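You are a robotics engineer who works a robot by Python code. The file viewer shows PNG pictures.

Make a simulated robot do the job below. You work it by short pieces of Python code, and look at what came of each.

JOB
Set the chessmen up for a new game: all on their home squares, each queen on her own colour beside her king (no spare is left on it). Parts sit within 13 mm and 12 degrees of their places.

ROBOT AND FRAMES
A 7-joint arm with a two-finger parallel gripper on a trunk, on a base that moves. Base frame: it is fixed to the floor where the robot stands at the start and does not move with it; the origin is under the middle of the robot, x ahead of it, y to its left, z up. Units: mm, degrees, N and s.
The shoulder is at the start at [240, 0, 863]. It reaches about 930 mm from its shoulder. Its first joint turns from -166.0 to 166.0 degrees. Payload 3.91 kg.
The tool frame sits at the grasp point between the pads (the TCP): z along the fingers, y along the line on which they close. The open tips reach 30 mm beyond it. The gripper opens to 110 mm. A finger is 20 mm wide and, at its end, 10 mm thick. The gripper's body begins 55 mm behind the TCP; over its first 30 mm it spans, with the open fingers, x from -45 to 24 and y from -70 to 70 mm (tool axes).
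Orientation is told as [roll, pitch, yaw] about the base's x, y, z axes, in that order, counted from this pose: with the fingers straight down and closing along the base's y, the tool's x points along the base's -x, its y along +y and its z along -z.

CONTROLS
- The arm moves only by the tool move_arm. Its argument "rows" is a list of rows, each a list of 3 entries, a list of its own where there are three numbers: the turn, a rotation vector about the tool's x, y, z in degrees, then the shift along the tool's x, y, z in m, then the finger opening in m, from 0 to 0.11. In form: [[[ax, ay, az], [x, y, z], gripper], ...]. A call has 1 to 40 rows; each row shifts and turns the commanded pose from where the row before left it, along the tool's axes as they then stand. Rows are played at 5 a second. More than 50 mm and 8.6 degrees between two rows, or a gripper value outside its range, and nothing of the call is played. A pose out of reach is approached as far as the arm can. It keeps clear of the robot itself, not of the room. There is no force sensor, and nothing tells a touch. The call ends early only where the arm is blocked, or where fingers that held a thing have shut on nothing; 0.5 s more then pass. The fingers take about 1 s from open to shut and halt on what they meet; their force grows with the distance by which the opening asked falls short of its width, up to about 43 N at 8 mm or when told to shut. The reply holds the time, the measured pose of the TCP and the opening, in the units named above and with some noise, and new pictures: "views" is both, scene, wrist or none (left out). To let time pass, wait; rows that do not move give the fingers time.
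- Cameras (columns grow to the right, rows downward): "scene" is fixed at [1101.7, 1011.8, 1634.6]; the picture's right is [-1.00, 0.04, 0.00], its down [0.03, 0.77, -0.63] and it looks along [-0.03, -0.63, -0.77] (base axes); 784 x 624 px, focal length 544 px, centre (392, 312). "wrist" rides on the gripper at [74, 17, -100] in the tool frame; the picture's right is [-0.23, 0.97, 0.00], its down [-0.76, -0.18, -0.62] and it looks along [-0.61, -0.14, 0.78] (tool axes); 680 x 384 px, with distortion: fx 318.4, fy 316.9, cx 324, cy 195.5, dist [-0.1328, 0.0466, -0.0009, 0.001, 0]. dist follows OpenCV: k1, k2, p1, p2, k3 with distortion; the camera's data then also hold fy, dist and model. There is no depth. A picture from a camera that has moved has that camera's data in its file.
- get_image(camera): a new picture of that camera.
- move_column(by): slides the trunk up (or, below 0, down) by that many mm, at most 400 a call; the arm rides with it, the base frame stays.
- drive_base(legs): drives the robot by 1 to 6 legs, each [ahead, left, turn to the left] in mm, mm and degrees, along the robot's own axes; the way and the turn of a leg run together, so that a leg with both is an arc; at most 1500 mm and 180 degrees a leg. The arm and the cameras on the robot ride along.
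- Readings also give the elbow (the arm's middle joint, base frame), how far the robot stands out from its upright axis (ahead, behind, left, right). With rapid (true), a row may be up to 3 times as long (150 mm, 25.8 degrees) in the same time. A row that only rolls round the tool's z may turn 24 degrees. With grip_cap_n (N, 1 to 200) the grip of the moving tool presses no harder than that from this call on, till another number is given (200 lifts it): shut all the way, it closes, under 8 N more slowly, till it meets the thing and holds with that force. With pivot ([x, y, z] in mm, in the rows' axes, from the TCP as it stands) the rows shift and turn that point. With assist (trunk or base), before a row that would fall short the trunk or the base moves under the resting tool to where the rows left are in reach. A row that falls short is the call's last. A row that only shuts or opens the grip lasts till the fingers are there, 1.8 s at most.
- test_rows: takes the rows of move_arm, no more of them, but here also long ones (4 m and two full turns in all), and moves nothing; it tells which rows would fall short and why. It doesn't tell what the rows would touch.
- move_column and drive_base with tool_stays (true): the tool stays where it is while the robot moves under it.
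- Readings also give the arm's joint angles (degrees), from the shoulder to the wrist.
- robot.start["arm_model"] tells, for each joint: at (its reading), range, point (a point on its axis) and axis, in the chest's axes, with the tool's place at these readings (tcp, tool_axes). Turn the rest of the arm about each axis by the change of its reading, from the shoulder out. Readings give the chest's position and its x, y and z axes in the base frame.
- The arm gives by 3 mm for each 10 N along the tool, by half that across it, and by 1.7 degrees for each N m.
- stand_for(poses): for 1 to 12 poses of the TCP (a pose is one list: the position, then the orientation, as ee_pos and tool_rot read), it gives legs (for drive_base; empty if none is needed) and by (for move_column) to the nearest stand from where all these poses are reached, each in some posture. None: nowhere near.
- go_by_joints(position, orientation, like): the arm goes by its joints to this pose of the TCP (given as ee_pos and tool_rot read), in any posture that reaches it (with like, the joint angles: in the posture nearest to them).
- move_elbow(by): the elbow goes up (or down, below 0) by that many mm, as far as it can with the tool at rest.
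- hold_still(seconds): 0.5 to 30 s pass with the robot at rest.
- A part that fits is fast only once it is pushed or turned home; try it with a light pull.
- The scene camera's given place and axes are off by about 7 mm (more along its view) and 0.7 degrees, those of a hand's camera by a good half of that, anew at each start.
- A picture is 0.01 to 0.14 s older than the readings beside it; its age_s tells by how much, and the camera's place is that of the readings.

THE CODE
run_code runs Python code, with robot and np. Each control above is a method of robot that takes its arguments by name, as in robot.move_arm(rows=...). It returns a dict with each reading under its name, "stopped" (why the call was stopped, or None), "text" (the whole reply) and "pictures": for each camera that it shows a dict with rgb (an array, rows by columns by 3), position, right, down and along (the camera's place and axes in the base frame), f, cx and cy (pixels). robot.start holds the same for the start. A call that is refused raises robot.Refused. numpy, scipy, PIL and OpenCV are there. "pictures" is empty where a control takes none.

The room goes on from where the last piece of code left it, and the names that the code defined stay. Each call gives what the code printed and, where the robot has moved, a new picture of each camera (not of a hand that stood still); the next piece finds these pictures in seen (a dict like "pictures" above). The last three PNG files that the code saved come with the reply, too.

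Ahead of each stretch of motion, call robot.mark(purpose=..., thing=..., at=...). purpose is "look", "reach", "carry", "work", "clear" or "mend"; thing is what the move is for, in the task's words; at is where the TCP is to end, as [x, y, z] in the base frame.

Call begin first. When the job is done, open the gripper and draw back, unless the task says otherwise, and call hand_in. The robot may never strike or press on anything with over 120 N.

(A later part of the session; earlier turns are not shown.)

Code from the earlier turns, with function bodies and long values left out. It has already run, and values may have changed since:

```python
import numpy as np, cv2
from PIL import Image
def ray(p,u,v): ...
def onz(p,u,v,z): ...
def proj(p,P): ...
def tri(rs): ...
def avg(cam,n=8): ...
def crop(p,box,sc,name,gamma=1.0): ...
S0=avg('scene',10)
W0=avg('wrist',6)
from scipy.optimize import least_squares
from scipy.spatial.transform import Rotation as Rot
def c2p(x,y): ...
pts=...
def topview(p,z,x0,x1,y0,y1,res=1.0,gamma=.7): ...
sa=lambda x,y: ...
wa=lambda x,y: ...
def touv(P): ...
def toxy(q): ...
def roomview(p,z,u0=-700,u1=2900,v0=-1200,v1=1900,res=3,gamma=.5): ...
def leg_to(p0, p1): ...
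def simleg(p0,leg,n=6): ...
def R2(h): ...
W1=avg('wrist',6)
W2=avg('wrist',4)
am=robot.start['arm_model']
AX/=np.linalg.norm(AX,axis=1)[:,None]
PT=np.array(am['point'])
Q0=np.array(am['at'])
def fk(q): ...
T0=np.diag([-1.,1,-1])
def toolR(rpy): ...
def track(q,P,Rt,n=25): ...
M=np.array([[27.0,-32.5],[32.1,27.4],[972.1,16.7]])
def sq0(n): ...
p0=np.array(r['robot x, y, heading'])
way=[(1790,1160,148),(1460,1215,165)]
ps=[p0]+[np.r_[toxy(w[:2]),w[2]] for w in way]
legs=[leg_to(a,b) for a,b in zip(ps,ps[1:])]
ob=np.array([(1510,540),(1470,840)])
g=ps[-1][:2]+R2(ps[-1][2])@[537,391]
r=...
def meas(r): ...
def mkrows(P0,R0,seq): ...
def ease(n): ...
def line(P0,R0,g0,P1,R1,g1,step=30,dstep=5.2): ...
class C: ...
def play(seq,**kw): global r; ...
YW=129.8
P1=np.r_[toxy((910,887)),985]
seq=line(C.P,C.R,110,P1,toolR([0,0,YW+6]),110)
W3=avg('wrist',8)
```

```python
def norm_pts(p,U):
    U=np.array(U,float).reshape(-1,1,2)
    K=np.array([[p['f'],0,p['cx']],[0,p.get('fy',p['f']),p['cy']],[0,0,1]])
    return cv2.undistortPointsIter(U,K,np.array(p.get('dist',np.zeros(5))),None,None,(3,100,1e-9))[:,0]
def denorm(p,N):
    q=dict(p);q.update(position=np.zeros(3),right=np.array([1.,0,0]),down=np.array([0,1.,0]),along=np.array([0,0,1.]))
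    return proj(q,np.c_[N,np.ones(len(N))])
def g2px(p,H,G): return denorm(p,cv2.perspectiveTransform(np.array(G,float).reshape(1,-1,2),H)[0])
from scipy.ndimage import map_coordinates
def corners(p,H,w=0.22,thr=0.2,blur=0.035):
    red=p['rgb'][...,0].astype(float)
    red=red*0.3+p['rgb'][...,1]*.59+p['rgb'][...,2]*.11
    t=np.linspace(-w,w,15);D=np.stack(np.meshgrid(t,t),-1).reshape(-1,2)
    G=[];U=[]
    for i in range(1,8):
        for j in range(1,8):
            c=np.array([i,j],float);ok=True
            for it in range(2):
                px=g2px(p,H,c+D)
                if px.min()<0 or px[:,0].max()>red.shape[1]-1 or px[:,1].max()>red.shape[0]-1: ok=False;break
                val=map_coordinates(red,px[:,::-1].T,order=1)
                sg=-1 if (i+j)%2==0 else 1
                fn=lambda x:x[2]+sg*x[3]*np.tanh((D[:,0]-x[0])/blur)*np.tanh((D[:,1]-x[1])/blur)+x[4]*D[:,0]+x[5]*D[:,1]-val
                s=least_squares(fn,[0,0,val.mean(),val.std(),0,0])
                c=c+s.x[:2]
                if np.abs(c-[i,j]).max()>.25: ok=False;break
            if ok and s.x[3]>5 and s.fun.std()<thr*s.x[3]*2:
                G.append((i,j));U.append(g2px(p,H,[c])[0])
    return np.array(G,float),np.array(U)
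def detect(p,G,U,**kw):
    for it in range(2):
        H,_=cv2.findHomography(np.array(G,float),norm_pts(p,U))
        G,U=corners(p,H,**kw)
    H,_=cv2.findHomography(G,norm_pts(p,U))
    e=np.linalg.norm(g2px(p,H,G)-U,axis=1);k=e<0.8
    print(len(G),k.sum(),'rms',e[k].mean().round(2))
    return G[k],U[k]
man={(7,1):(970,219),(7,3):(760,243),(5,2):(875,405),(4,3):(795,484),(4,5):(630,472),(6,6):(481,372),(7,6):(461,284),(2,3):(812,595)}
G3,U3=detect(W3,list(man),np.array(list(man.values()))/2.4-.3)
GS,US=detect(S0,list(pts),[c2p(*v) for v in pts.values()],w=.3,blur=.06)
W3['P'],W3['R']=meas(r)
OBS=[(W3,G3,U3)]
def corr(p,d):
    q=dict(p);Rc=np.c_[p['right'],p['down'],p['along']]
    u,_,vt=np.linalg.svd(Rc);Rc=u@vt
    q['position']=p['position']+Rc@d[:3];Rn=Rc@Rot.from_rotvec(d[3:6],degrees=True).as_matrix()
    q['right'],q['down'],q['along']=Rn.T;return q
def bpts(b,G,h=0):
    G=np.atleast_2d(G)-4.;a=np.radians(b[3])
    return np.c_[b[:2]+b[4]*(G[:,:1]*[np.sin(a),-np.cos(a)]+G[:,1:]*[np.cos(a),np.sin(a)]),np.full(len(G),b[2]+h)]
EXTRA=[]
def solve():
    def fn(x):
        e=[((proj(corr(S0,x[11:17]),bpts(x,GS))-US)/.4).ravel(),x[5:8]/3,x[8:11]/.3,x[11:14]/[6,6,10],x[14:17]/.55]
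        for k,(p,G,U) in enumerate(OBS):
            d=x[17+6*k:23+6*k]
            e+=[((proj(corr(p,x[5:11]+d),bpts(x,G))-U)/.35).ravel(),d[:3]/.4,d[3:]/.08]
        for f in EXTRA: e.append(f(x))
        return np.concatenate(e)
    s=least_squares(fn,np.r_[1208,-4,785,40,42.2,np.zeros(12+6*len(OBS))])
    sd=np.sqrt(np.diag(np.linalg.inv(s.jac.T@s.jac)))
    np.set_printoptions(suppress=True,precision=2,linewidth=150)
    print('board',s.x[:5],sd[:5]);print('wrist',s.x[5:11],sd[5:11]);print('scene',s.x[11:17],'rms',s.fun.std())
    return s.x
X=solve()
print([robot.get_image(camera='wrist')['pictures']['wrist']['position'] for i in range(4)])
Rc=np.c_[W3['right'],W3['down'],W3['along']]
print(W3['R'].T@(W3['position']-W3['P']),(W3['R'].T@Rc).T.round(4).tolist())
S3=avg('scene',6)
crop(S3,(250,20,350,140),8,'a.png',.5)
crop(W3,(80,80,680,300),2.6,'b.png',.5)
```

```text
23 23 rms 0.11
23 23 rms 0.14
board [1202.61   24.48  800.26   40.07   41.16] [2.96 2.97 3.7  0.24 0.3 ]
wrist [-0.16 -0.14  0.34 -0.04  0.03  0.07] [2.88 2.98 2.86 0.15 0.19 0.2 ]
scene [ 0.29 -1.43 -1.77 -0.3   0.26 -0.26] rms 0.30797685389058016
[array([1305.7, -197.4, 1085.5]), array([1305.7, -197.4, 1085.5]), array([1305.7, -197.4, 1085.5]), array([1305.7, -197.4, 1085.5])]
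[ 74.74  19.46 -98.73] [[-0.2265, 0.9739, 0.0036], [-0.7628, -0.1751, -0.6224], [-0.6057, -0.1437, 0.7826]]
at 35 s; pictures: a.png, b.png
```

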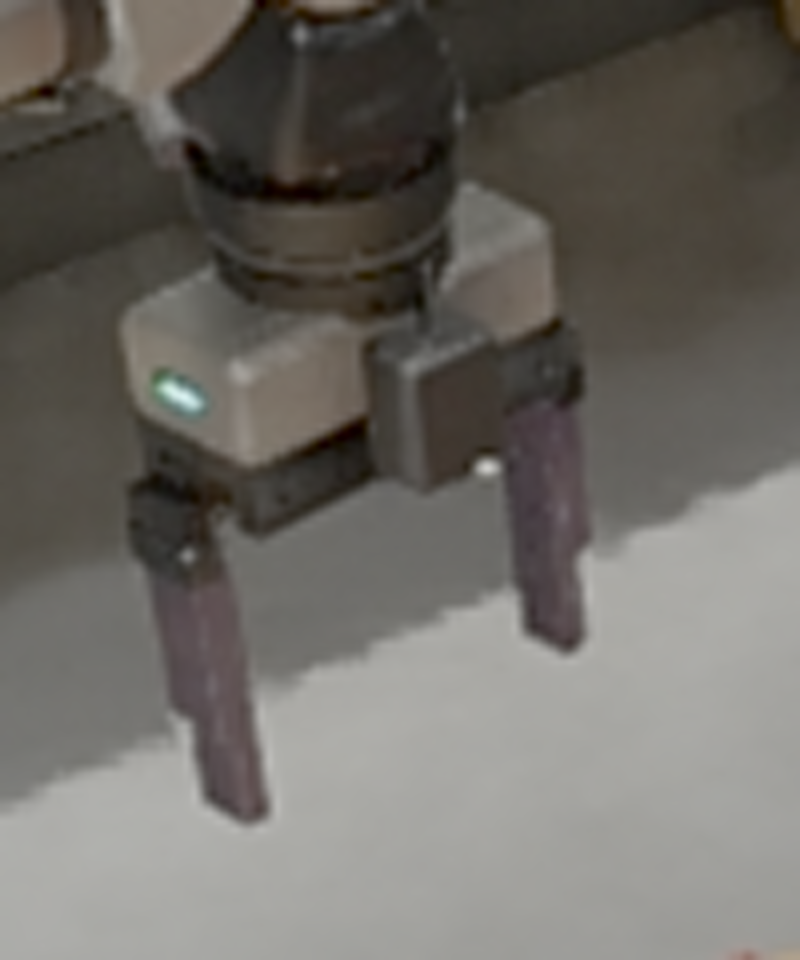

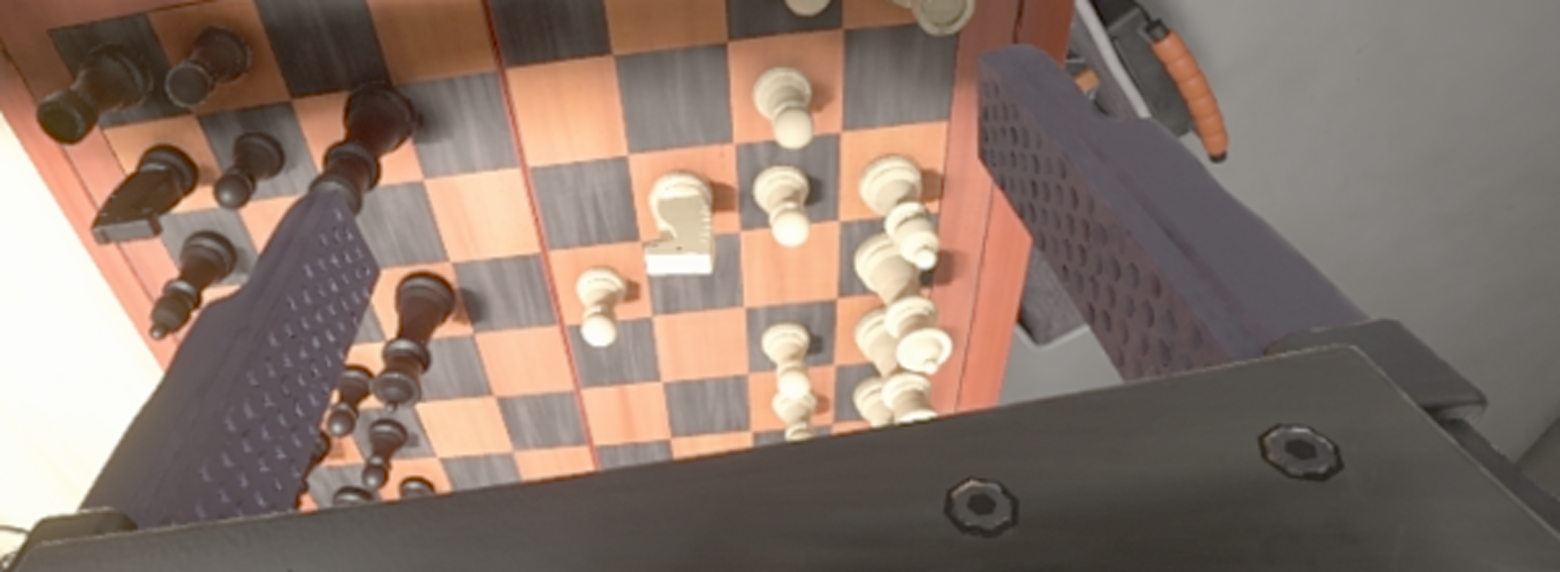

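```python
Rc0=np.c_[W0['right'],W0['down'],W0['along']]
Rt0=np.array(am['tool_axes']).T
RM=Rt0.T@Rc0;u_,_,vt=np.linalg.svd(RM);RM=u_@vt
print(RM.T.round(4).tolist())
for p,P in [(W0,[539.2,390.8,992.1]),(W1,[831.2,-740.1,992.4]),(W2,[1284.0,-748.8,991.7]),(W3,W3['P']),(W3,C.P)]:
    R=np.c_[p['right'],p['down'],p['along']]@RM.T
    print(R.T@(p['position']-P),Rot.from_matrix(R@T0).as_euler('xyz',degrees=True))
TM=np.array([74,17,-100.])
WT=dict(W3);WT.update(position=TM,right=RM[:,0],down=RM[:,1],along=RM[:,2])
def overlay(p,box,sc,name,lines=(),dots=(),gamma=.55,cam=None):
    a=crop(p,box,sc,None,gamma).copy();cam=cam or p
    f=lambda P:((proj(cam,np.array(P,float))-box[:2]+.5)*sc-.5)
    for L in lines: cv2.polylines(a,[np.round(f(L)*8).astype(np.int32)],False,(0,255,0),1,cv2.LINE_AA,3)
    for d in dots: cv2.circle(a,tuple(int(x) for x in np.round(f(d)[0])),2,(0,255,255),-1)
    if name: Image.fromarray(a).save(name)
    return a
L=[[(10,s*55,-50),(10,s*55,0),(10,s*55,30),(-10,s*55,30),(-10,s*55,0),(-10,s*55,-50)] for s in (1,-1)]+[[(10,s*55,30),(10,s*65,30),(10,s*65,0)] for s in (1,-1)]
overlay(WT,(80,140,240,340),6,'a.png',L,gamma=.45)
overlay(WT,(430,80,660,300),6,'b.png',L,gamma=.45)
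tp=lambda P:C.P+np.array(P)@C.R.T
overlay(S3,(250,20,350,140),8,'c.png',[tp(l) for l in L],cam=corr(S0,X[11:17]))
```

```text
[[-0.2268, 0.9739, -0.0008], [-0.761, -0.1777, -0.624], [-0.6078, -0.1409, 0.7815]]
[ 72.73  16.86 -99.16] [0.01 0.02 0.03]
[ 75.01  15.21 -99.51] [-0.03  0.07 70.22]
[ 73.24  16.92 -99.7 ] [ -0.01   0.08 129.98]
[ 75.02  19.1  -98.58] [ -0.12  -0.04 135.92]
[  75.86   18.2  -100.58] [ -0.12  -0.04 135.92]
at 35 s; pictures: a.png, b.png, c.png
```

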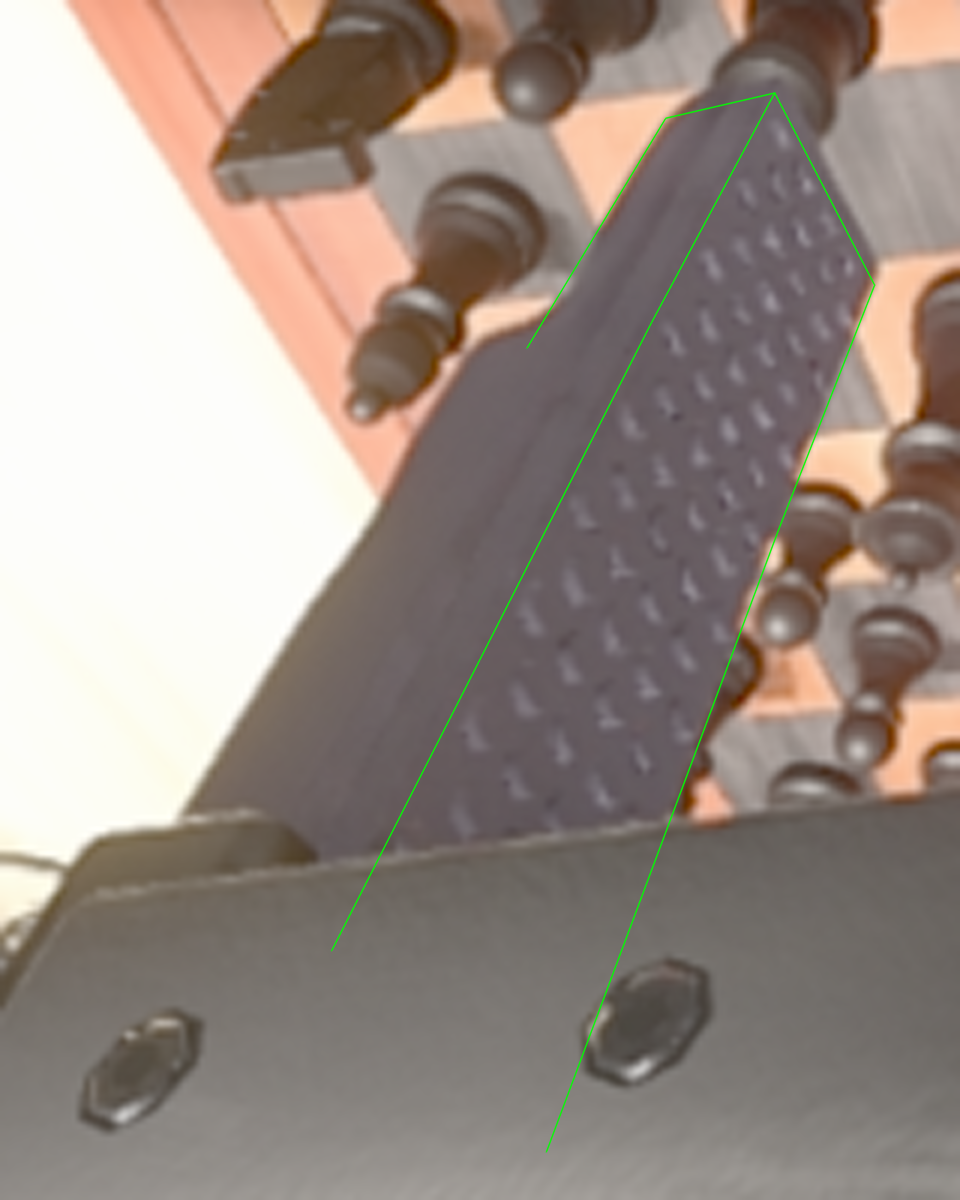

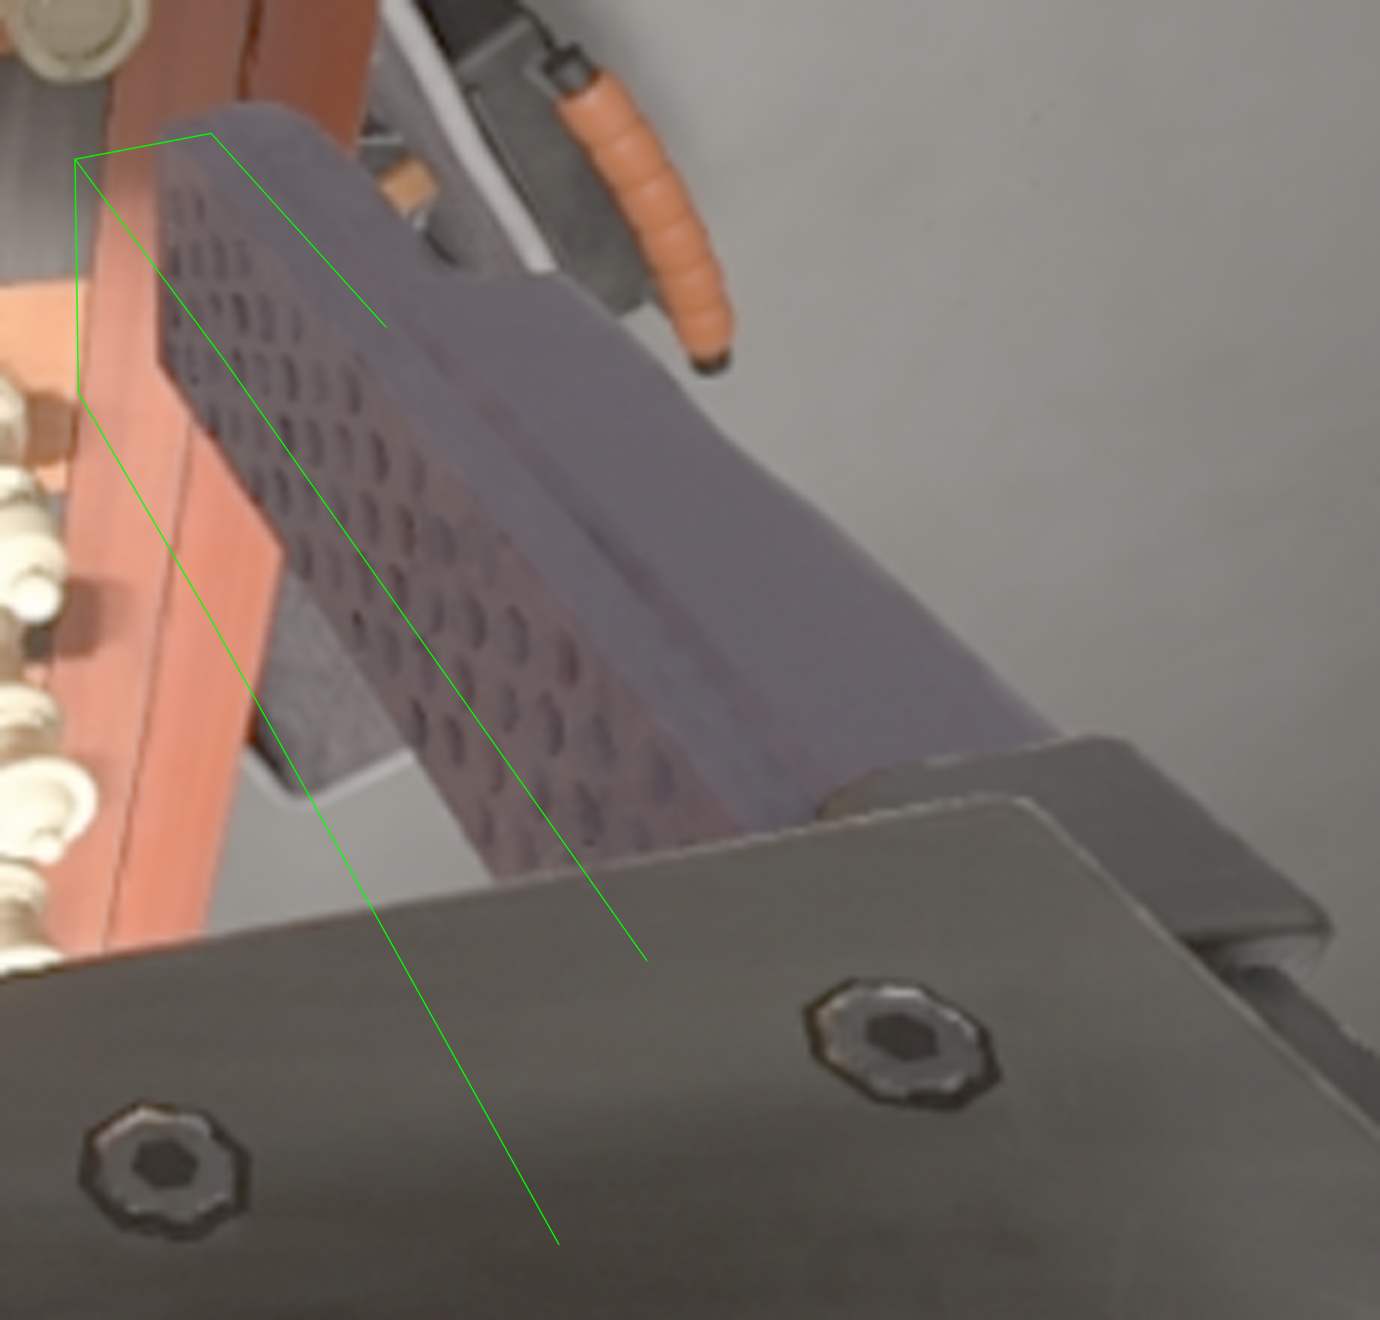

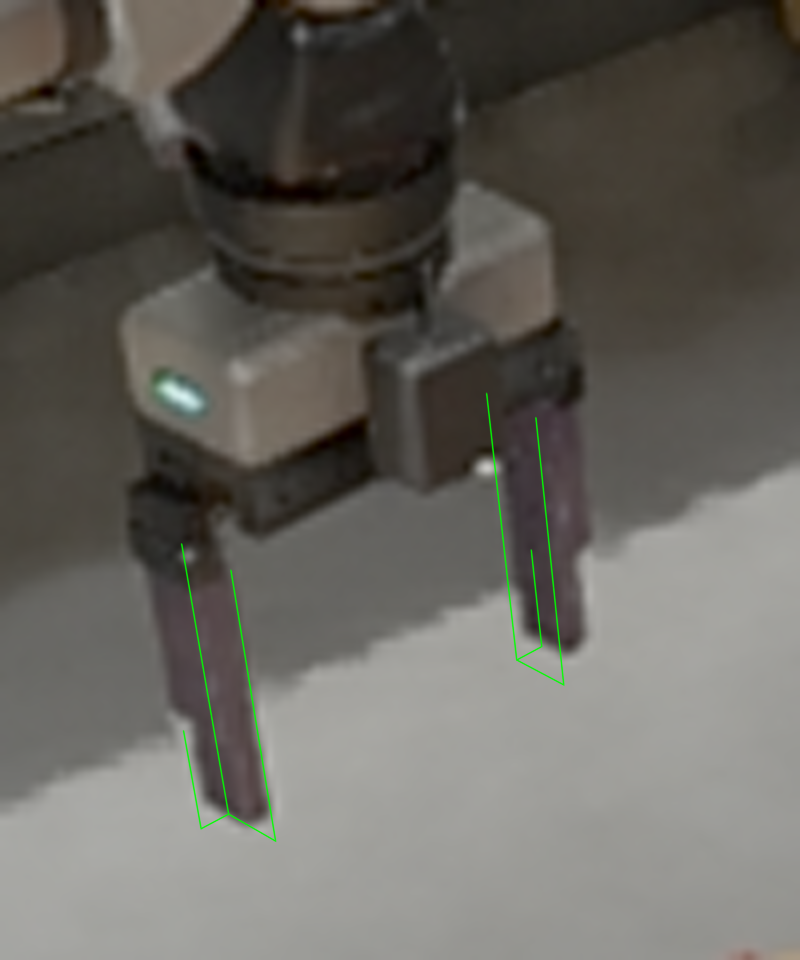

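```python
fa=lambda x,y:(80+(x+.5)/6-.5,140+(y+.5)/6-.5)
fb=lambda x,y:(430+(x+.5)/6-.5,80+(y+.5)/6-.5)
FP=[(10,-55,30),(-10,-55,30),(10,55,30),(-10,55,30)]
FU=[fa(778,76),fa(877,272),fb(156,128),fb(158,362)]
SP=[tp([(0,-60,30)])[0],tp([(0,60,30)])[0]];SU=[(250+237/8-.44,20+808/8-.44),(250+556/8-.44,20+638/8-.44)]
EXTRA=[lambda x:((proj(corr(WT,x[5:11]),np.array(FP,float))-FU)/1.0).ravel(), lambda x:((proj(corr(S0,x[11:17]),np.array(SP))-SU)/1.0).ravel()]
def solve():
    def fn(x):
        e=[((proj(corr(S0,x[11:17]),bpts(x,GS))-US)/.3).ravel(),x[5:8]/[4,4,7],x[8:11]/.4,x[11:14]/[7,7,12],x[14:17]/.7]
        for k,(p,G,U) in enumerate(OBS):
            d=x[17+6*k:23+6*k]
            e+=[((proj(corr(p,x[5:11]+d),bpts(x,G))-U)/.25).ravel(),d[:3]/.7,d[3:]/.08]
        for f in EXTRA: e.append(f(x))
        return np.concatenate(e)
    s=least_squares(fn,np.r_[1203,24,800,40,41.2,np.zeros(12+6*len(OBS))])
    sd=np.sqrt(np.diag(np.linalg.inv(s.jac.T@s.jac)))
    print('board',s.x[:5],sd[:5]);print('wrist',s.x[5:11],sd[5:11]);print('scene',s.x[11:17],'rms',s.fun.std(),[f(s.x) for f in EXTRA])
    return s.x
X=solve()
def gq(n): return np.array(['abcdefgh'.index(n[0])+.5,int(n[1])-.5])
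def sq(n,h=0): return bpts(X,gq(n),h)[0]
def camk(k): return corr(OBS[k][0],X[5:11]+X[17:].reshape(-1,6)[k])
SC=corr(S0,X[11:17])
for n,top in dict(g6=(450,240),e6=(550,355),e8=(407,548),e4=(702,342),d1=(958,193),e1=(898,175),c1=(1019,280),a1=(1141,392),f3=(708,257)).items():
    hs=np.arange(0,120,.5);uv=proj(SC,sq(n)+hs[:,None]*[0,0,1]);e=np.linalg.norm(uv-c2p(*top),axis=1);print(n,sq(n),hs[e.argmin()],e.min())
P1=sq('e6',145)
robot.mark(purpose='reach',thing='black queen',at=[*map(float,sq('e6',70))])
YW=90+X[3]
play(line(C.P,C.R,110,P1,toolR([0,0,YW]),44,step=22))
W4=avg('wrist',8);S4=avg('scene',4)
crop(W4,(0,0,680,384),2.4,'a.png',0.6)
```

```text
board [1202.78   29.34  796.18   40.11   40.98] [1.09 1.52 1.82 0.2  0.27]
wrist [-3.2   0.4   7.7  -0.06  0.06  0.04] [0.51 0.4  0.57 0.13 0.17 0.16]
scene [-0.33  1.45  2.13 -0.41  0.27 -0.31] rms 0.4479003710430815 [array([-0.25, -0.55,  0.71,  0.62,  0.2 , -1.12, -0.63,  1.22]), array([-0.02,  0.07, -0.43,  0.19])]
g6 [1315.8    -9.4   796.18] 90.0 3.45078394585185
e6 [1262.99   53.27  796.18] 76.0 0.7922564300838829
e8 [1325.67  106.08  796.18] 14.0 1.240153559313705
e4 [1200.32    0.47  796.18] 40.0 0.27312041875596904
d1 [1079.9   -47.4   796.18] 84.5 0.16200929922860435
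e1 [1106.3   -78.74  796.18] 73.0 0.6115542809683463
c1 [1053.49  -16.06  796.18] 59.0 0.1121340697610379
a1 [1000.69   46.62  796.18] 44.0 0.05915577206467898
f3 [1195.38  -57.27  796.18] 44.5 1.2772451254529464
rows 9 t 37.8 stopped None pos [1263.5   50.8  942.8] err [ 0.5 -2.5  1.6] rot [-0.1, 0.2, 130.4] gap 44.3 
  q [78.2, 95.7, -82.3, 101.8, -82.7, 96.5, -121.0] elbow [ 980. 1296.] 1104.5 chest z 1062.3
at 38 s; pictures: scene, wrist, a.png
```

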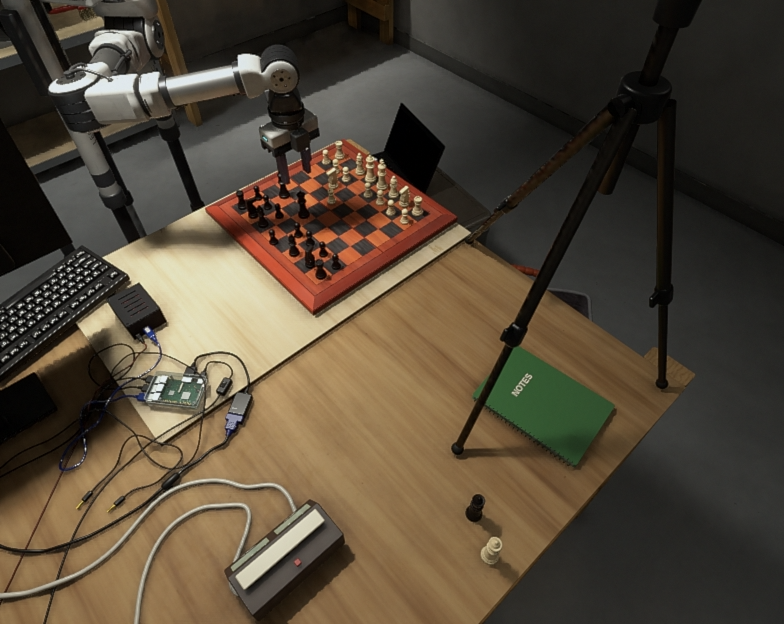

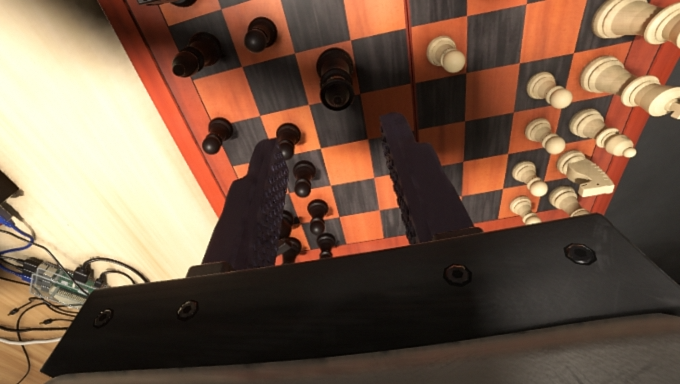

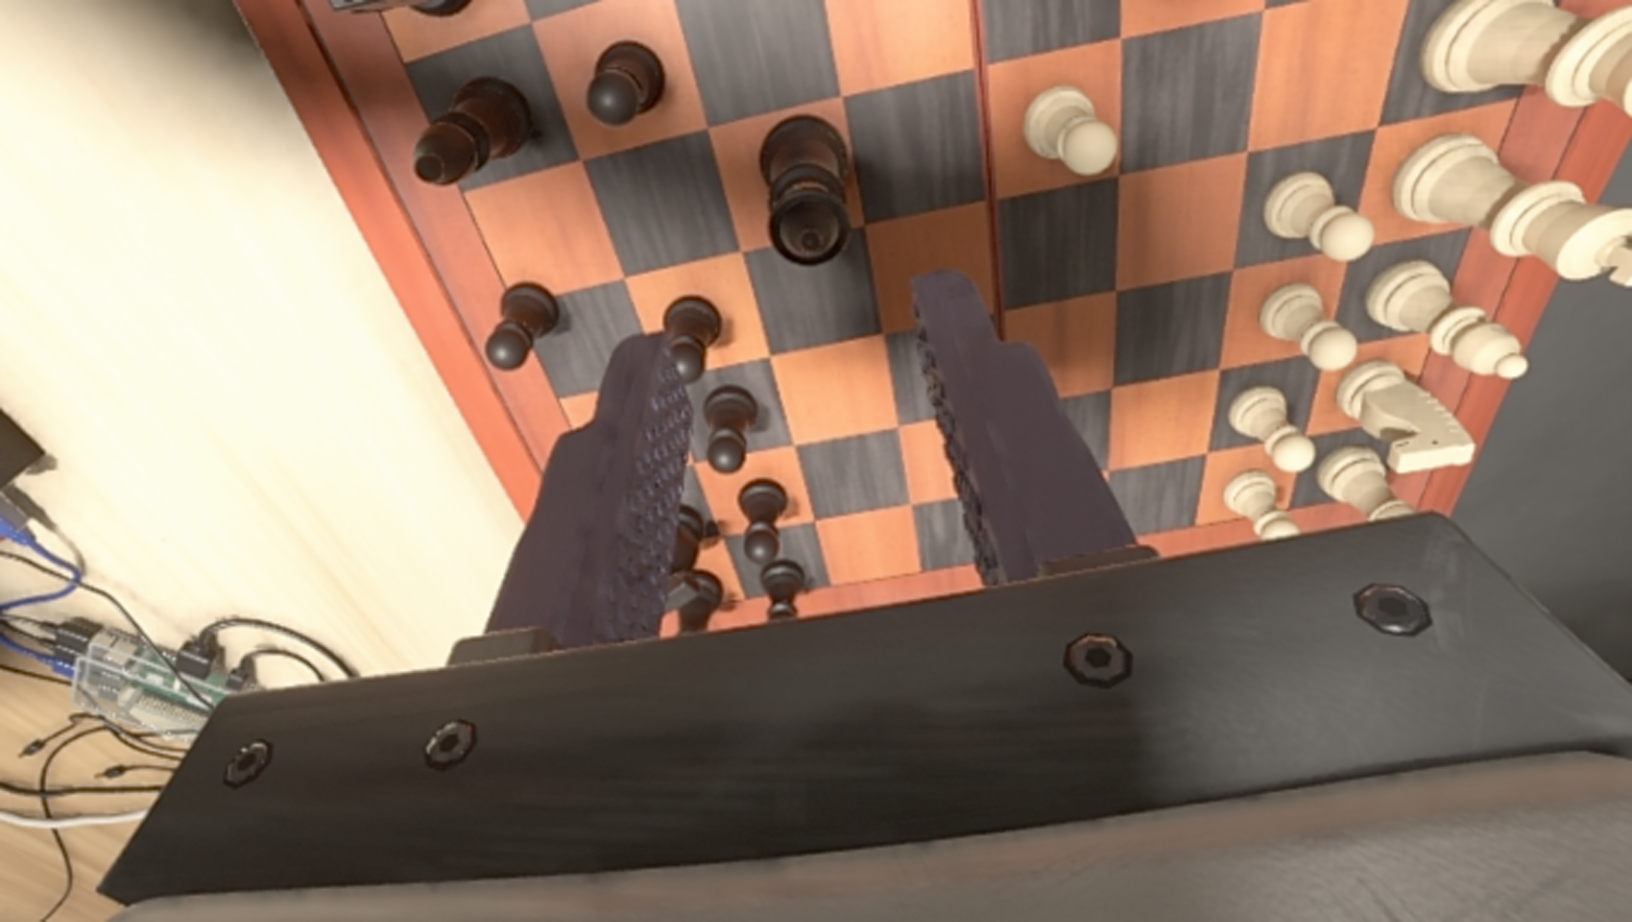

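```python
ALLG=np.array([(i,j) for i in range(1,8) for j in range(1,8)],float)
def addobs(p):
    c=corr(p,X[5:11]);P=bpts(X,ALLG);U=proj(c,P)
    d=P-c['position'];k=(U[:,0]>0)&(U[:,0]<680)&(U[:,1]>0)&(U[:,1]<384)&((d@c['along'])/np.linalg.norm(d,axis=1)>.6)
    G,U=detect(p,ALLG[k],U[k],blur=.025);OBS.append((p,G,U))
addobs(W4);X=solve()
def fingerlines(g): return [[(10,s*g/2,-50),(10,s*g/2,0),(10,s*g/2,30),(-10,s*g/2,30),(-10,s*g/2,0),(-10,s*g/2,-50)] for s in (1,-1)]+[[(10,s*g/2,30),(10,s*(g/2+10),30),(10,s*(g/2+10),5),(10,s*(g/2+15),3),(10,s*(g/2+15),-40)] for s in (1,-1)]
overlay(W4,(190,20,490,290),5,'a.png',fingerlines(44),cam=corr(WT,X[5:11]),gamma=.45)
crop(W4,(480,0,680,230),6,'b.png',.9)
def truetool(k):
    c=camk(k);w=corr(WT,X[5:11])
    R=np.c_[c['right'],c['down'],c['along']]@np.c_[w['right'],w['down'],w['along']].T
    return c['position']-R@w['position'],R
print(truetool(1)[0],C.P)
```

```text
16 15 rms 0.14
board [1202.48   30.11  795.38   40.15   41.1 ] [0.75 0.84 1.34 0.17 0.19]
wrist [-3.04  0.51  7.64 -0.02  0.    0.02] [0.43 0.34 0.56 0.09 0.14 0.14]
scene [ 0.77  2.87 -1.64 -0.43  0.26 -0.34] rms 0.42791618609754806 [array([-0.17, -0.56,  0.77,  0.6 ,  0.12, -1.1 , -0.67,  1.24]), array([ 0.01, -0.18, -0.5 ,  0.02])]
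[1264.25   50.94  941.22] [1262.99   53.27  941.18]
at 38 s; pictures: a.png, b.png
```

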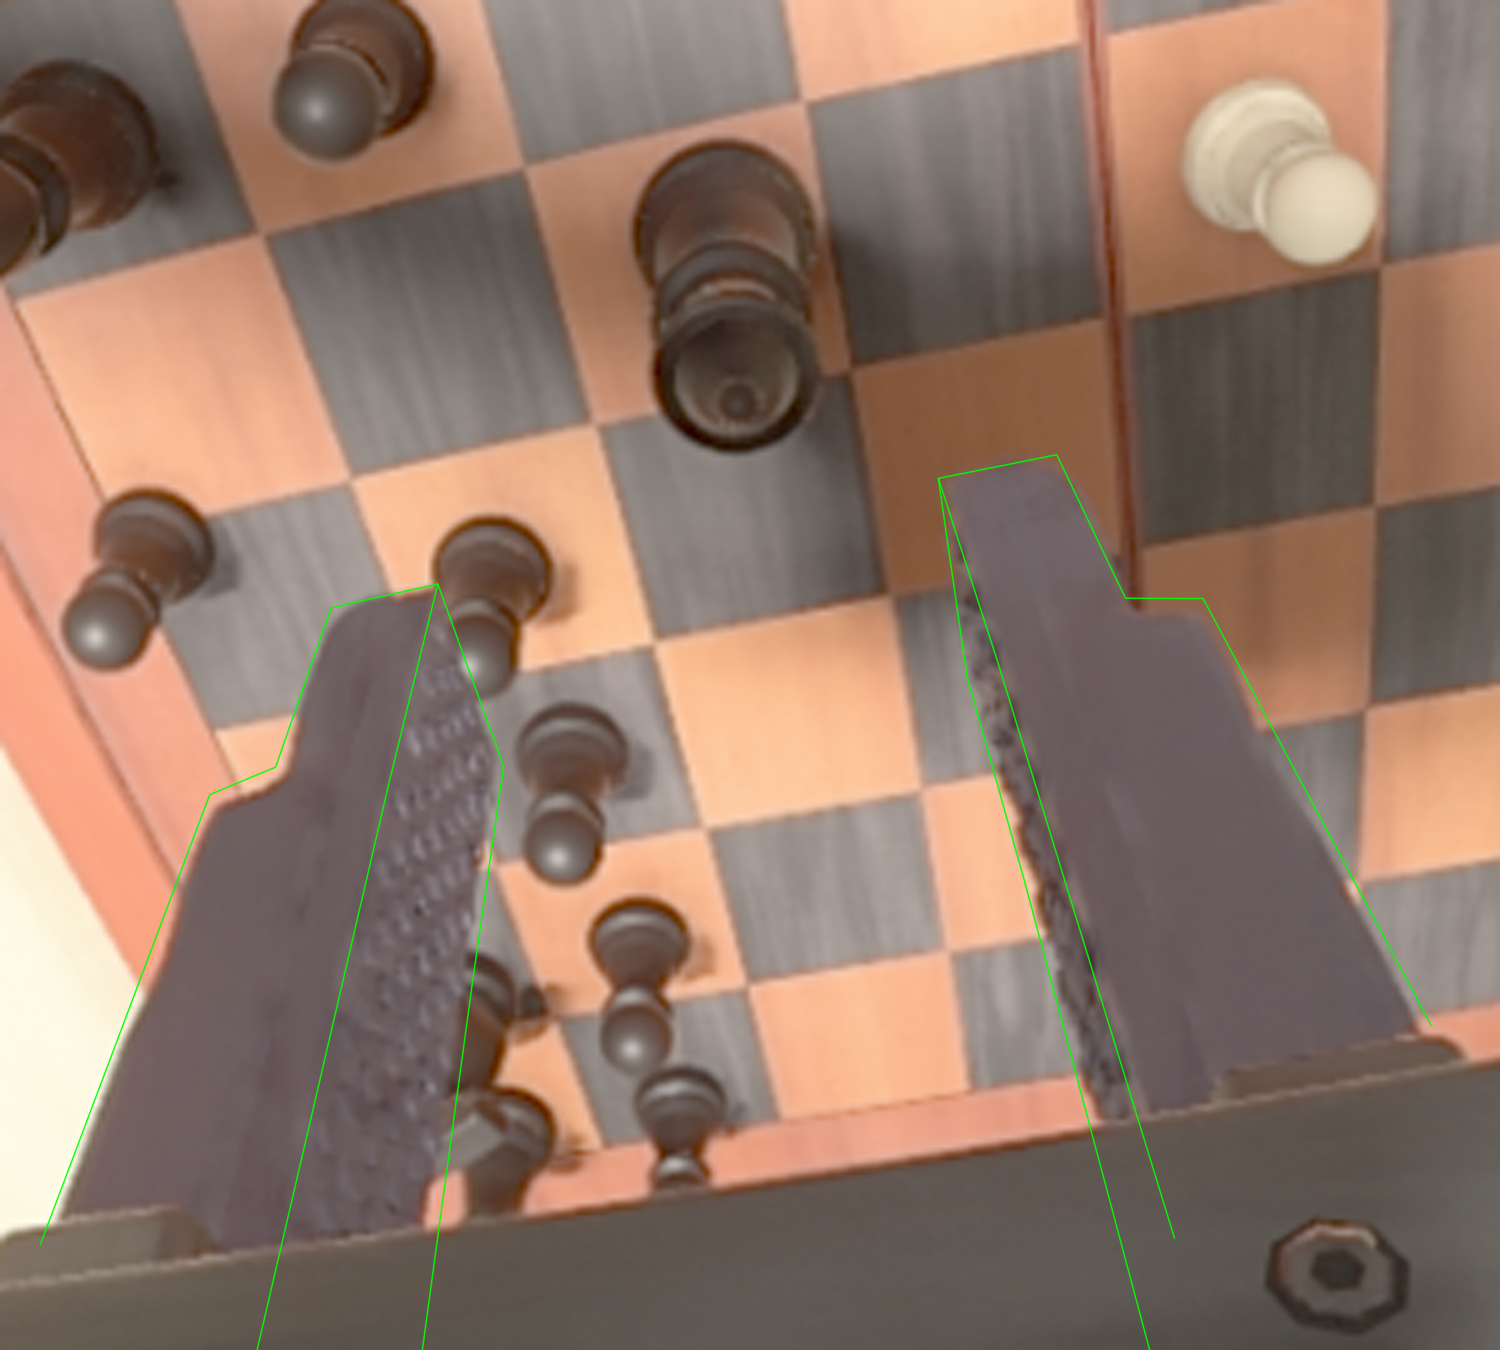

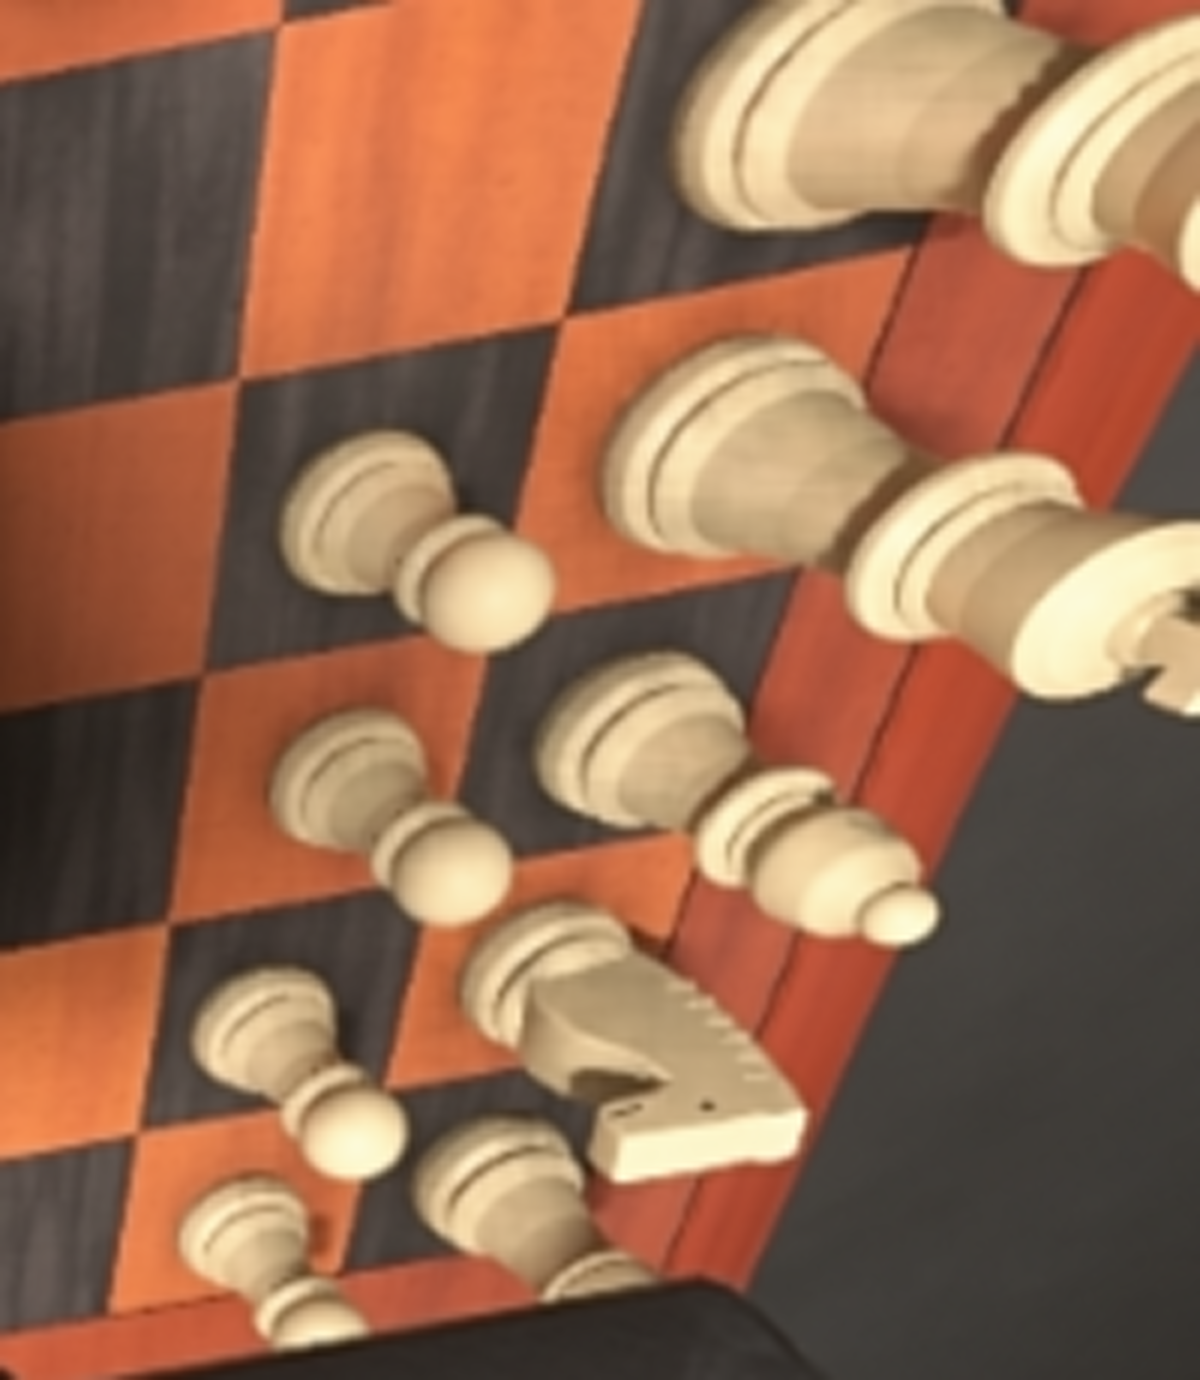

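```python
c3,c4=camk(0),camk(1);SC=corr(S0,X[11:17])
def tog(P):
    a=np.radians(X[3]);d=(np.array(P)[:2]-X[:2])/X[4]
    return np.array([d@[np.sin(a),-np.cos(a)],d@[np.cos(a),np.sin(a)]])+4
def off(P,n): return ((tog(P)-gq(n))*X[4]).round(1)
def px(box,sc): return lambda x,y:(box[0]+(x+.5)/sc-.5,box[1]+(y+.5)/sc-.5)
a4=px((190,20),5);b4=px((480,0),6);f24=px((0,0),2.4)
for n,u3,u4 in [('e4',f24(744,495),a4(1318,207)),('d2',f24(926,545),b4(490,591)),('c7',f24(539,629),a4(562,845)),('d7',f24(508,580),a4(478,655)),('e6',f24(558,545),a4(736,372)),('e6',f24(555,568),a4(738,400))]:
    P,e=tri([ray(c3,*u3),ray(c4,*u4)]);print(n,off(P,n),P[2]-X[2],e)
def ringfit(cam,U,h):
    P=np.array([onz(cam,*u,X[2]+h) for u in U])[:,:2]
    s=least_squares(lambda x:np.linalg.norm(P-x[:2],axis=1)-x[2],[*P.mean(0),10]);return s.x
for nm,n,U,hs in [('Kbase','d1',[b4(*u) for u in [(602,475),(625,405),(690,352),(770,335),(850,375),(640,540),(700,556)]],(1,4)),
  ('Kcollar','d1',[b4(*u) for u in [(847,585),(880,515),(950,467),(1020,452),(1072,480),(870,628),(915,641)]],(44,48,52)),
  ('Ktop','d1',[b4(*u) for u in [(1012,655),(1045,590),(1110,540),(1180,522),(1030,688),(1070,698),(1125,682)]],(64,68,72)),
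  ('Qbase','e6',[a4(*u) for u in [(634,230),(660,165),(725,140),(790,170),(816,235)]],(1,4)),
  ('Qcollar','e6',[a4(*u) for u in [(652,315),(675,262),(730,240),(785,262),(809,310)]],(44,48,52)),
  ('Qtop','e6',[a4(*u) for u in [(653,378),(680,430),(738,452),(795,428),(819,370),(735,297)]],(62,66,70)),
  ('Pbase','e4',[a4(*u) for u in [(1183,165),(1205,105),(1265,80),(1320,108),(1205,218)]],(1,4)),
  ('Phead','e4',[a4(*u) for u in [(1263,210),(1318,148),(1376,205),(1313,265)]],(33,))]:
    for h in hs:
        x=ringfit(c4,U,h);print(nm,h,off(x,n),x[2].round(1))
```

```text
e4 [ 0.8 -0.7] 30.34217014976275 [np.float64(0.1), np.float64(0.1)]
d2 [0.7 2.4] 30.277254502964183 [np.float64(0.0), np.float64(0.0)]
c7 [ 1.2 -0.4] 27.336738074771574 [np.float64(0.0), np.float64(0.0)]
d7 [-1.1  2.5] 27.573552936790406 [np.float64(0.0), np.float64(0.0)]
e6 [ 4.3 -5.1] 56.060442464411835 [np.float64(0.6), np.float64(0.6)]
e6 [ 5.3 -6.1] 69.71115884952815 [np.float64(0.6), np.float64(0.6)]
Kbase 1 [ 0.1 -3.8] 15.0
Kbase 4 [ 1.5 -1.4] 14.8
Kcollar 44 [2.6 1. ] 10.7
Kcollar 48 [4.9 4.9] 10.5
Kcollar 52 [7.2 8.8] 10.3
Ktop 64 [2.8 0.7] 9.4
Ktop 68 [5.3 5. ] 9.2
Ktop 72 [7.8 9.4] 9.0
Qbase 1 [ 4.7 -5.6] 13.4
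Qbase 4 [ 5.6 -5.7] 13.3
Qcollar 44 [ 6.4 -5.6] 9.8
Qcollar 48 [ 7.8 -5.8] 9.6
Qcollar 52 [ 9.1 -6. ] 9.4
Qtop 62 [ 5.6 -5.7] 9.5
Qtop 66 [ 7.1 -5.9] 9.2
Qtop 70 [ 8.6 -6.1] 9.0
Pbase 1 [-0.1 -1.3] 10.8
Pbase 4 [ 0.8 -0.4] 10.6
Phead 33 [ 1.6 -0.1] 7.5
at 38 s; pictures: none, as the robot has not moved
```

```python
PROF=dict(P=[(0,10.5),(4,10.5),(8,7.5),(19,4),(21,7),(24,4.5),(26,6.2),(29.5,7.1),(33,6.2),(36,3)],
 K=[(0,14.3),(6,14.3),(12,11),(40,6.5),(43,10.7),(47,7.5),(62,9.6),(66,4),(74,6),(80,3)],
 Q=[(0,13.4),(6,13.4),(12,10.5),(37,6),(40,9.9),(44,6.5),(60,9.6),(64,4),(68,2.5),(70,1)],
 B=[(0,12.3),(5,12.3),(10,9),(28,5),(31,8.3),(35,5.5),(42,7.5),(50,3.5),(54,3.2),(56,1)],
 R=[(0,12.5),(5,12.5),(10,10),(32,7),(35,9),(44,9)],
 N=[(0,12.5),(5,12.5),(10,11),(30,12),(48,14)])
PC={}
for i,t in enumerate('RNBKQBNR'): PC['abcdefgh'[i]+'1']=[t,np.zeros(2)]
for i,t in enumerate('RNBQKBNR'): PC['abcdefgh'[i]+'8']=[t,np.zeros(2)]
for f_ in 'abcdfgh':
    PC[f_+'2']=['P',np.zeros(2)];PC[f_+'7']=['P',np.zeros(2)]
del PC['g1'],PC['e8']
PC.update(f3=['N',np.zeros(2)],e4=['P',np.array([.6,-.7])],e6=['Q',np.array([5,-5.6])],g6=['K',np.zeros(2)],d8=['P',np.zeros(2)])
PC['d1'][1]=np.array([1.5,-1.2])
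PC['d8'][1]=off(onz(c4,*a4(106,626),X[2]+29),'d8')
print('d8',PC['d8'][1],[ (off(x,'d8'),x[2]) for x in [ringfit(c4,[a4(*u) for u in [(94,535),(112,500),(152,487),(196,508),(215,552),(198,588)]],2)]])
a3=px((80,80),2.6)
x=ringfit(c3,[a3(*u) for u in [(343,115),(355,91),(380,82),(405,93),(416,120),(402,146)]],2);print('g6',off(x,'g6'),x[2]);PC['g6'][1]=off(x,'g6')
for n,cam,u in [('f7',c4,a4(329,105)),('d7',c4,a4(478,655)),('c7',c4,a4(562,845)),('b7',c4,a4(636,1036)),('d2',c4,b4(490,591)),('c2',c4,b4(452,870)),('b2',c4,b4(355,1131)),('f2',c3,f24(920,400)),('g2',c3,f24(924,308)),('h2',c3,f24(937,184)),('g7',c3,f24(406,367)),('h7',c3,f24(366,271))]:
    PC[n][1]=off(onz(cam,*u,X[2]+29.5),n);print(n,PC[n][1])
def ppos(n,h=0): return bpts(X,gq(n)+PC[n][1]/X[4],h)[0]
th=np.linspace(0,2*np.pi,33)
def rings(P,t,sel=None): return [P+np.c_[r_*np.cos(th),r_*np.sin(th),np.full(33,h)] for h,r_ in PROF[t] if (h in dict(P=(0,21,29.5),K=(0,43,62,80),Q=(0,40,60,68),B=(0,31,54),R=(0,44),N=(0,))[t])]
def allr(cam=None):
    L=[]
    for n in PC:
        d=ppos(n,30)-cam['position']
        if d@cam['along']/np.linalg.norm(d)>.55: L+=rings(ppos(n),PC[n][0])
    return L
overlay(W4,(150,0,680,280),3,'a.png',allr(c4),cam=c4)
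overlay(W3,(80,30,480,290),4,'b.png',allr(c3),cam=c3)
overlay(S0,(220,130,440,290),7,'c.png',allr(SC),cam=SC);
```

```text
d8 [17.9 15.4] [(array([18.2, 14.7]), np.float64(10.206709885989996))]
g6 [  9.3 -12.7] 13.984628276631131
f7 [-1. -3.]
d7 [-0.1  2. ]
c7 [ 2.8 -0.9]
b7 [-2.  -2.4]
d2 [0.2 1.8]
c2 [ 1.3 -1.8]
b2 [-1.1  3.2]
f2 [-0.1  4.2]
g2 [-0.4  2. ]
h2 [ 4.5 -3.3]
g7 [ 1.3 -0.1]
h7 [ 1.7 -2. ]
at 38 s; pictures: a.png, b.png, c.png
```

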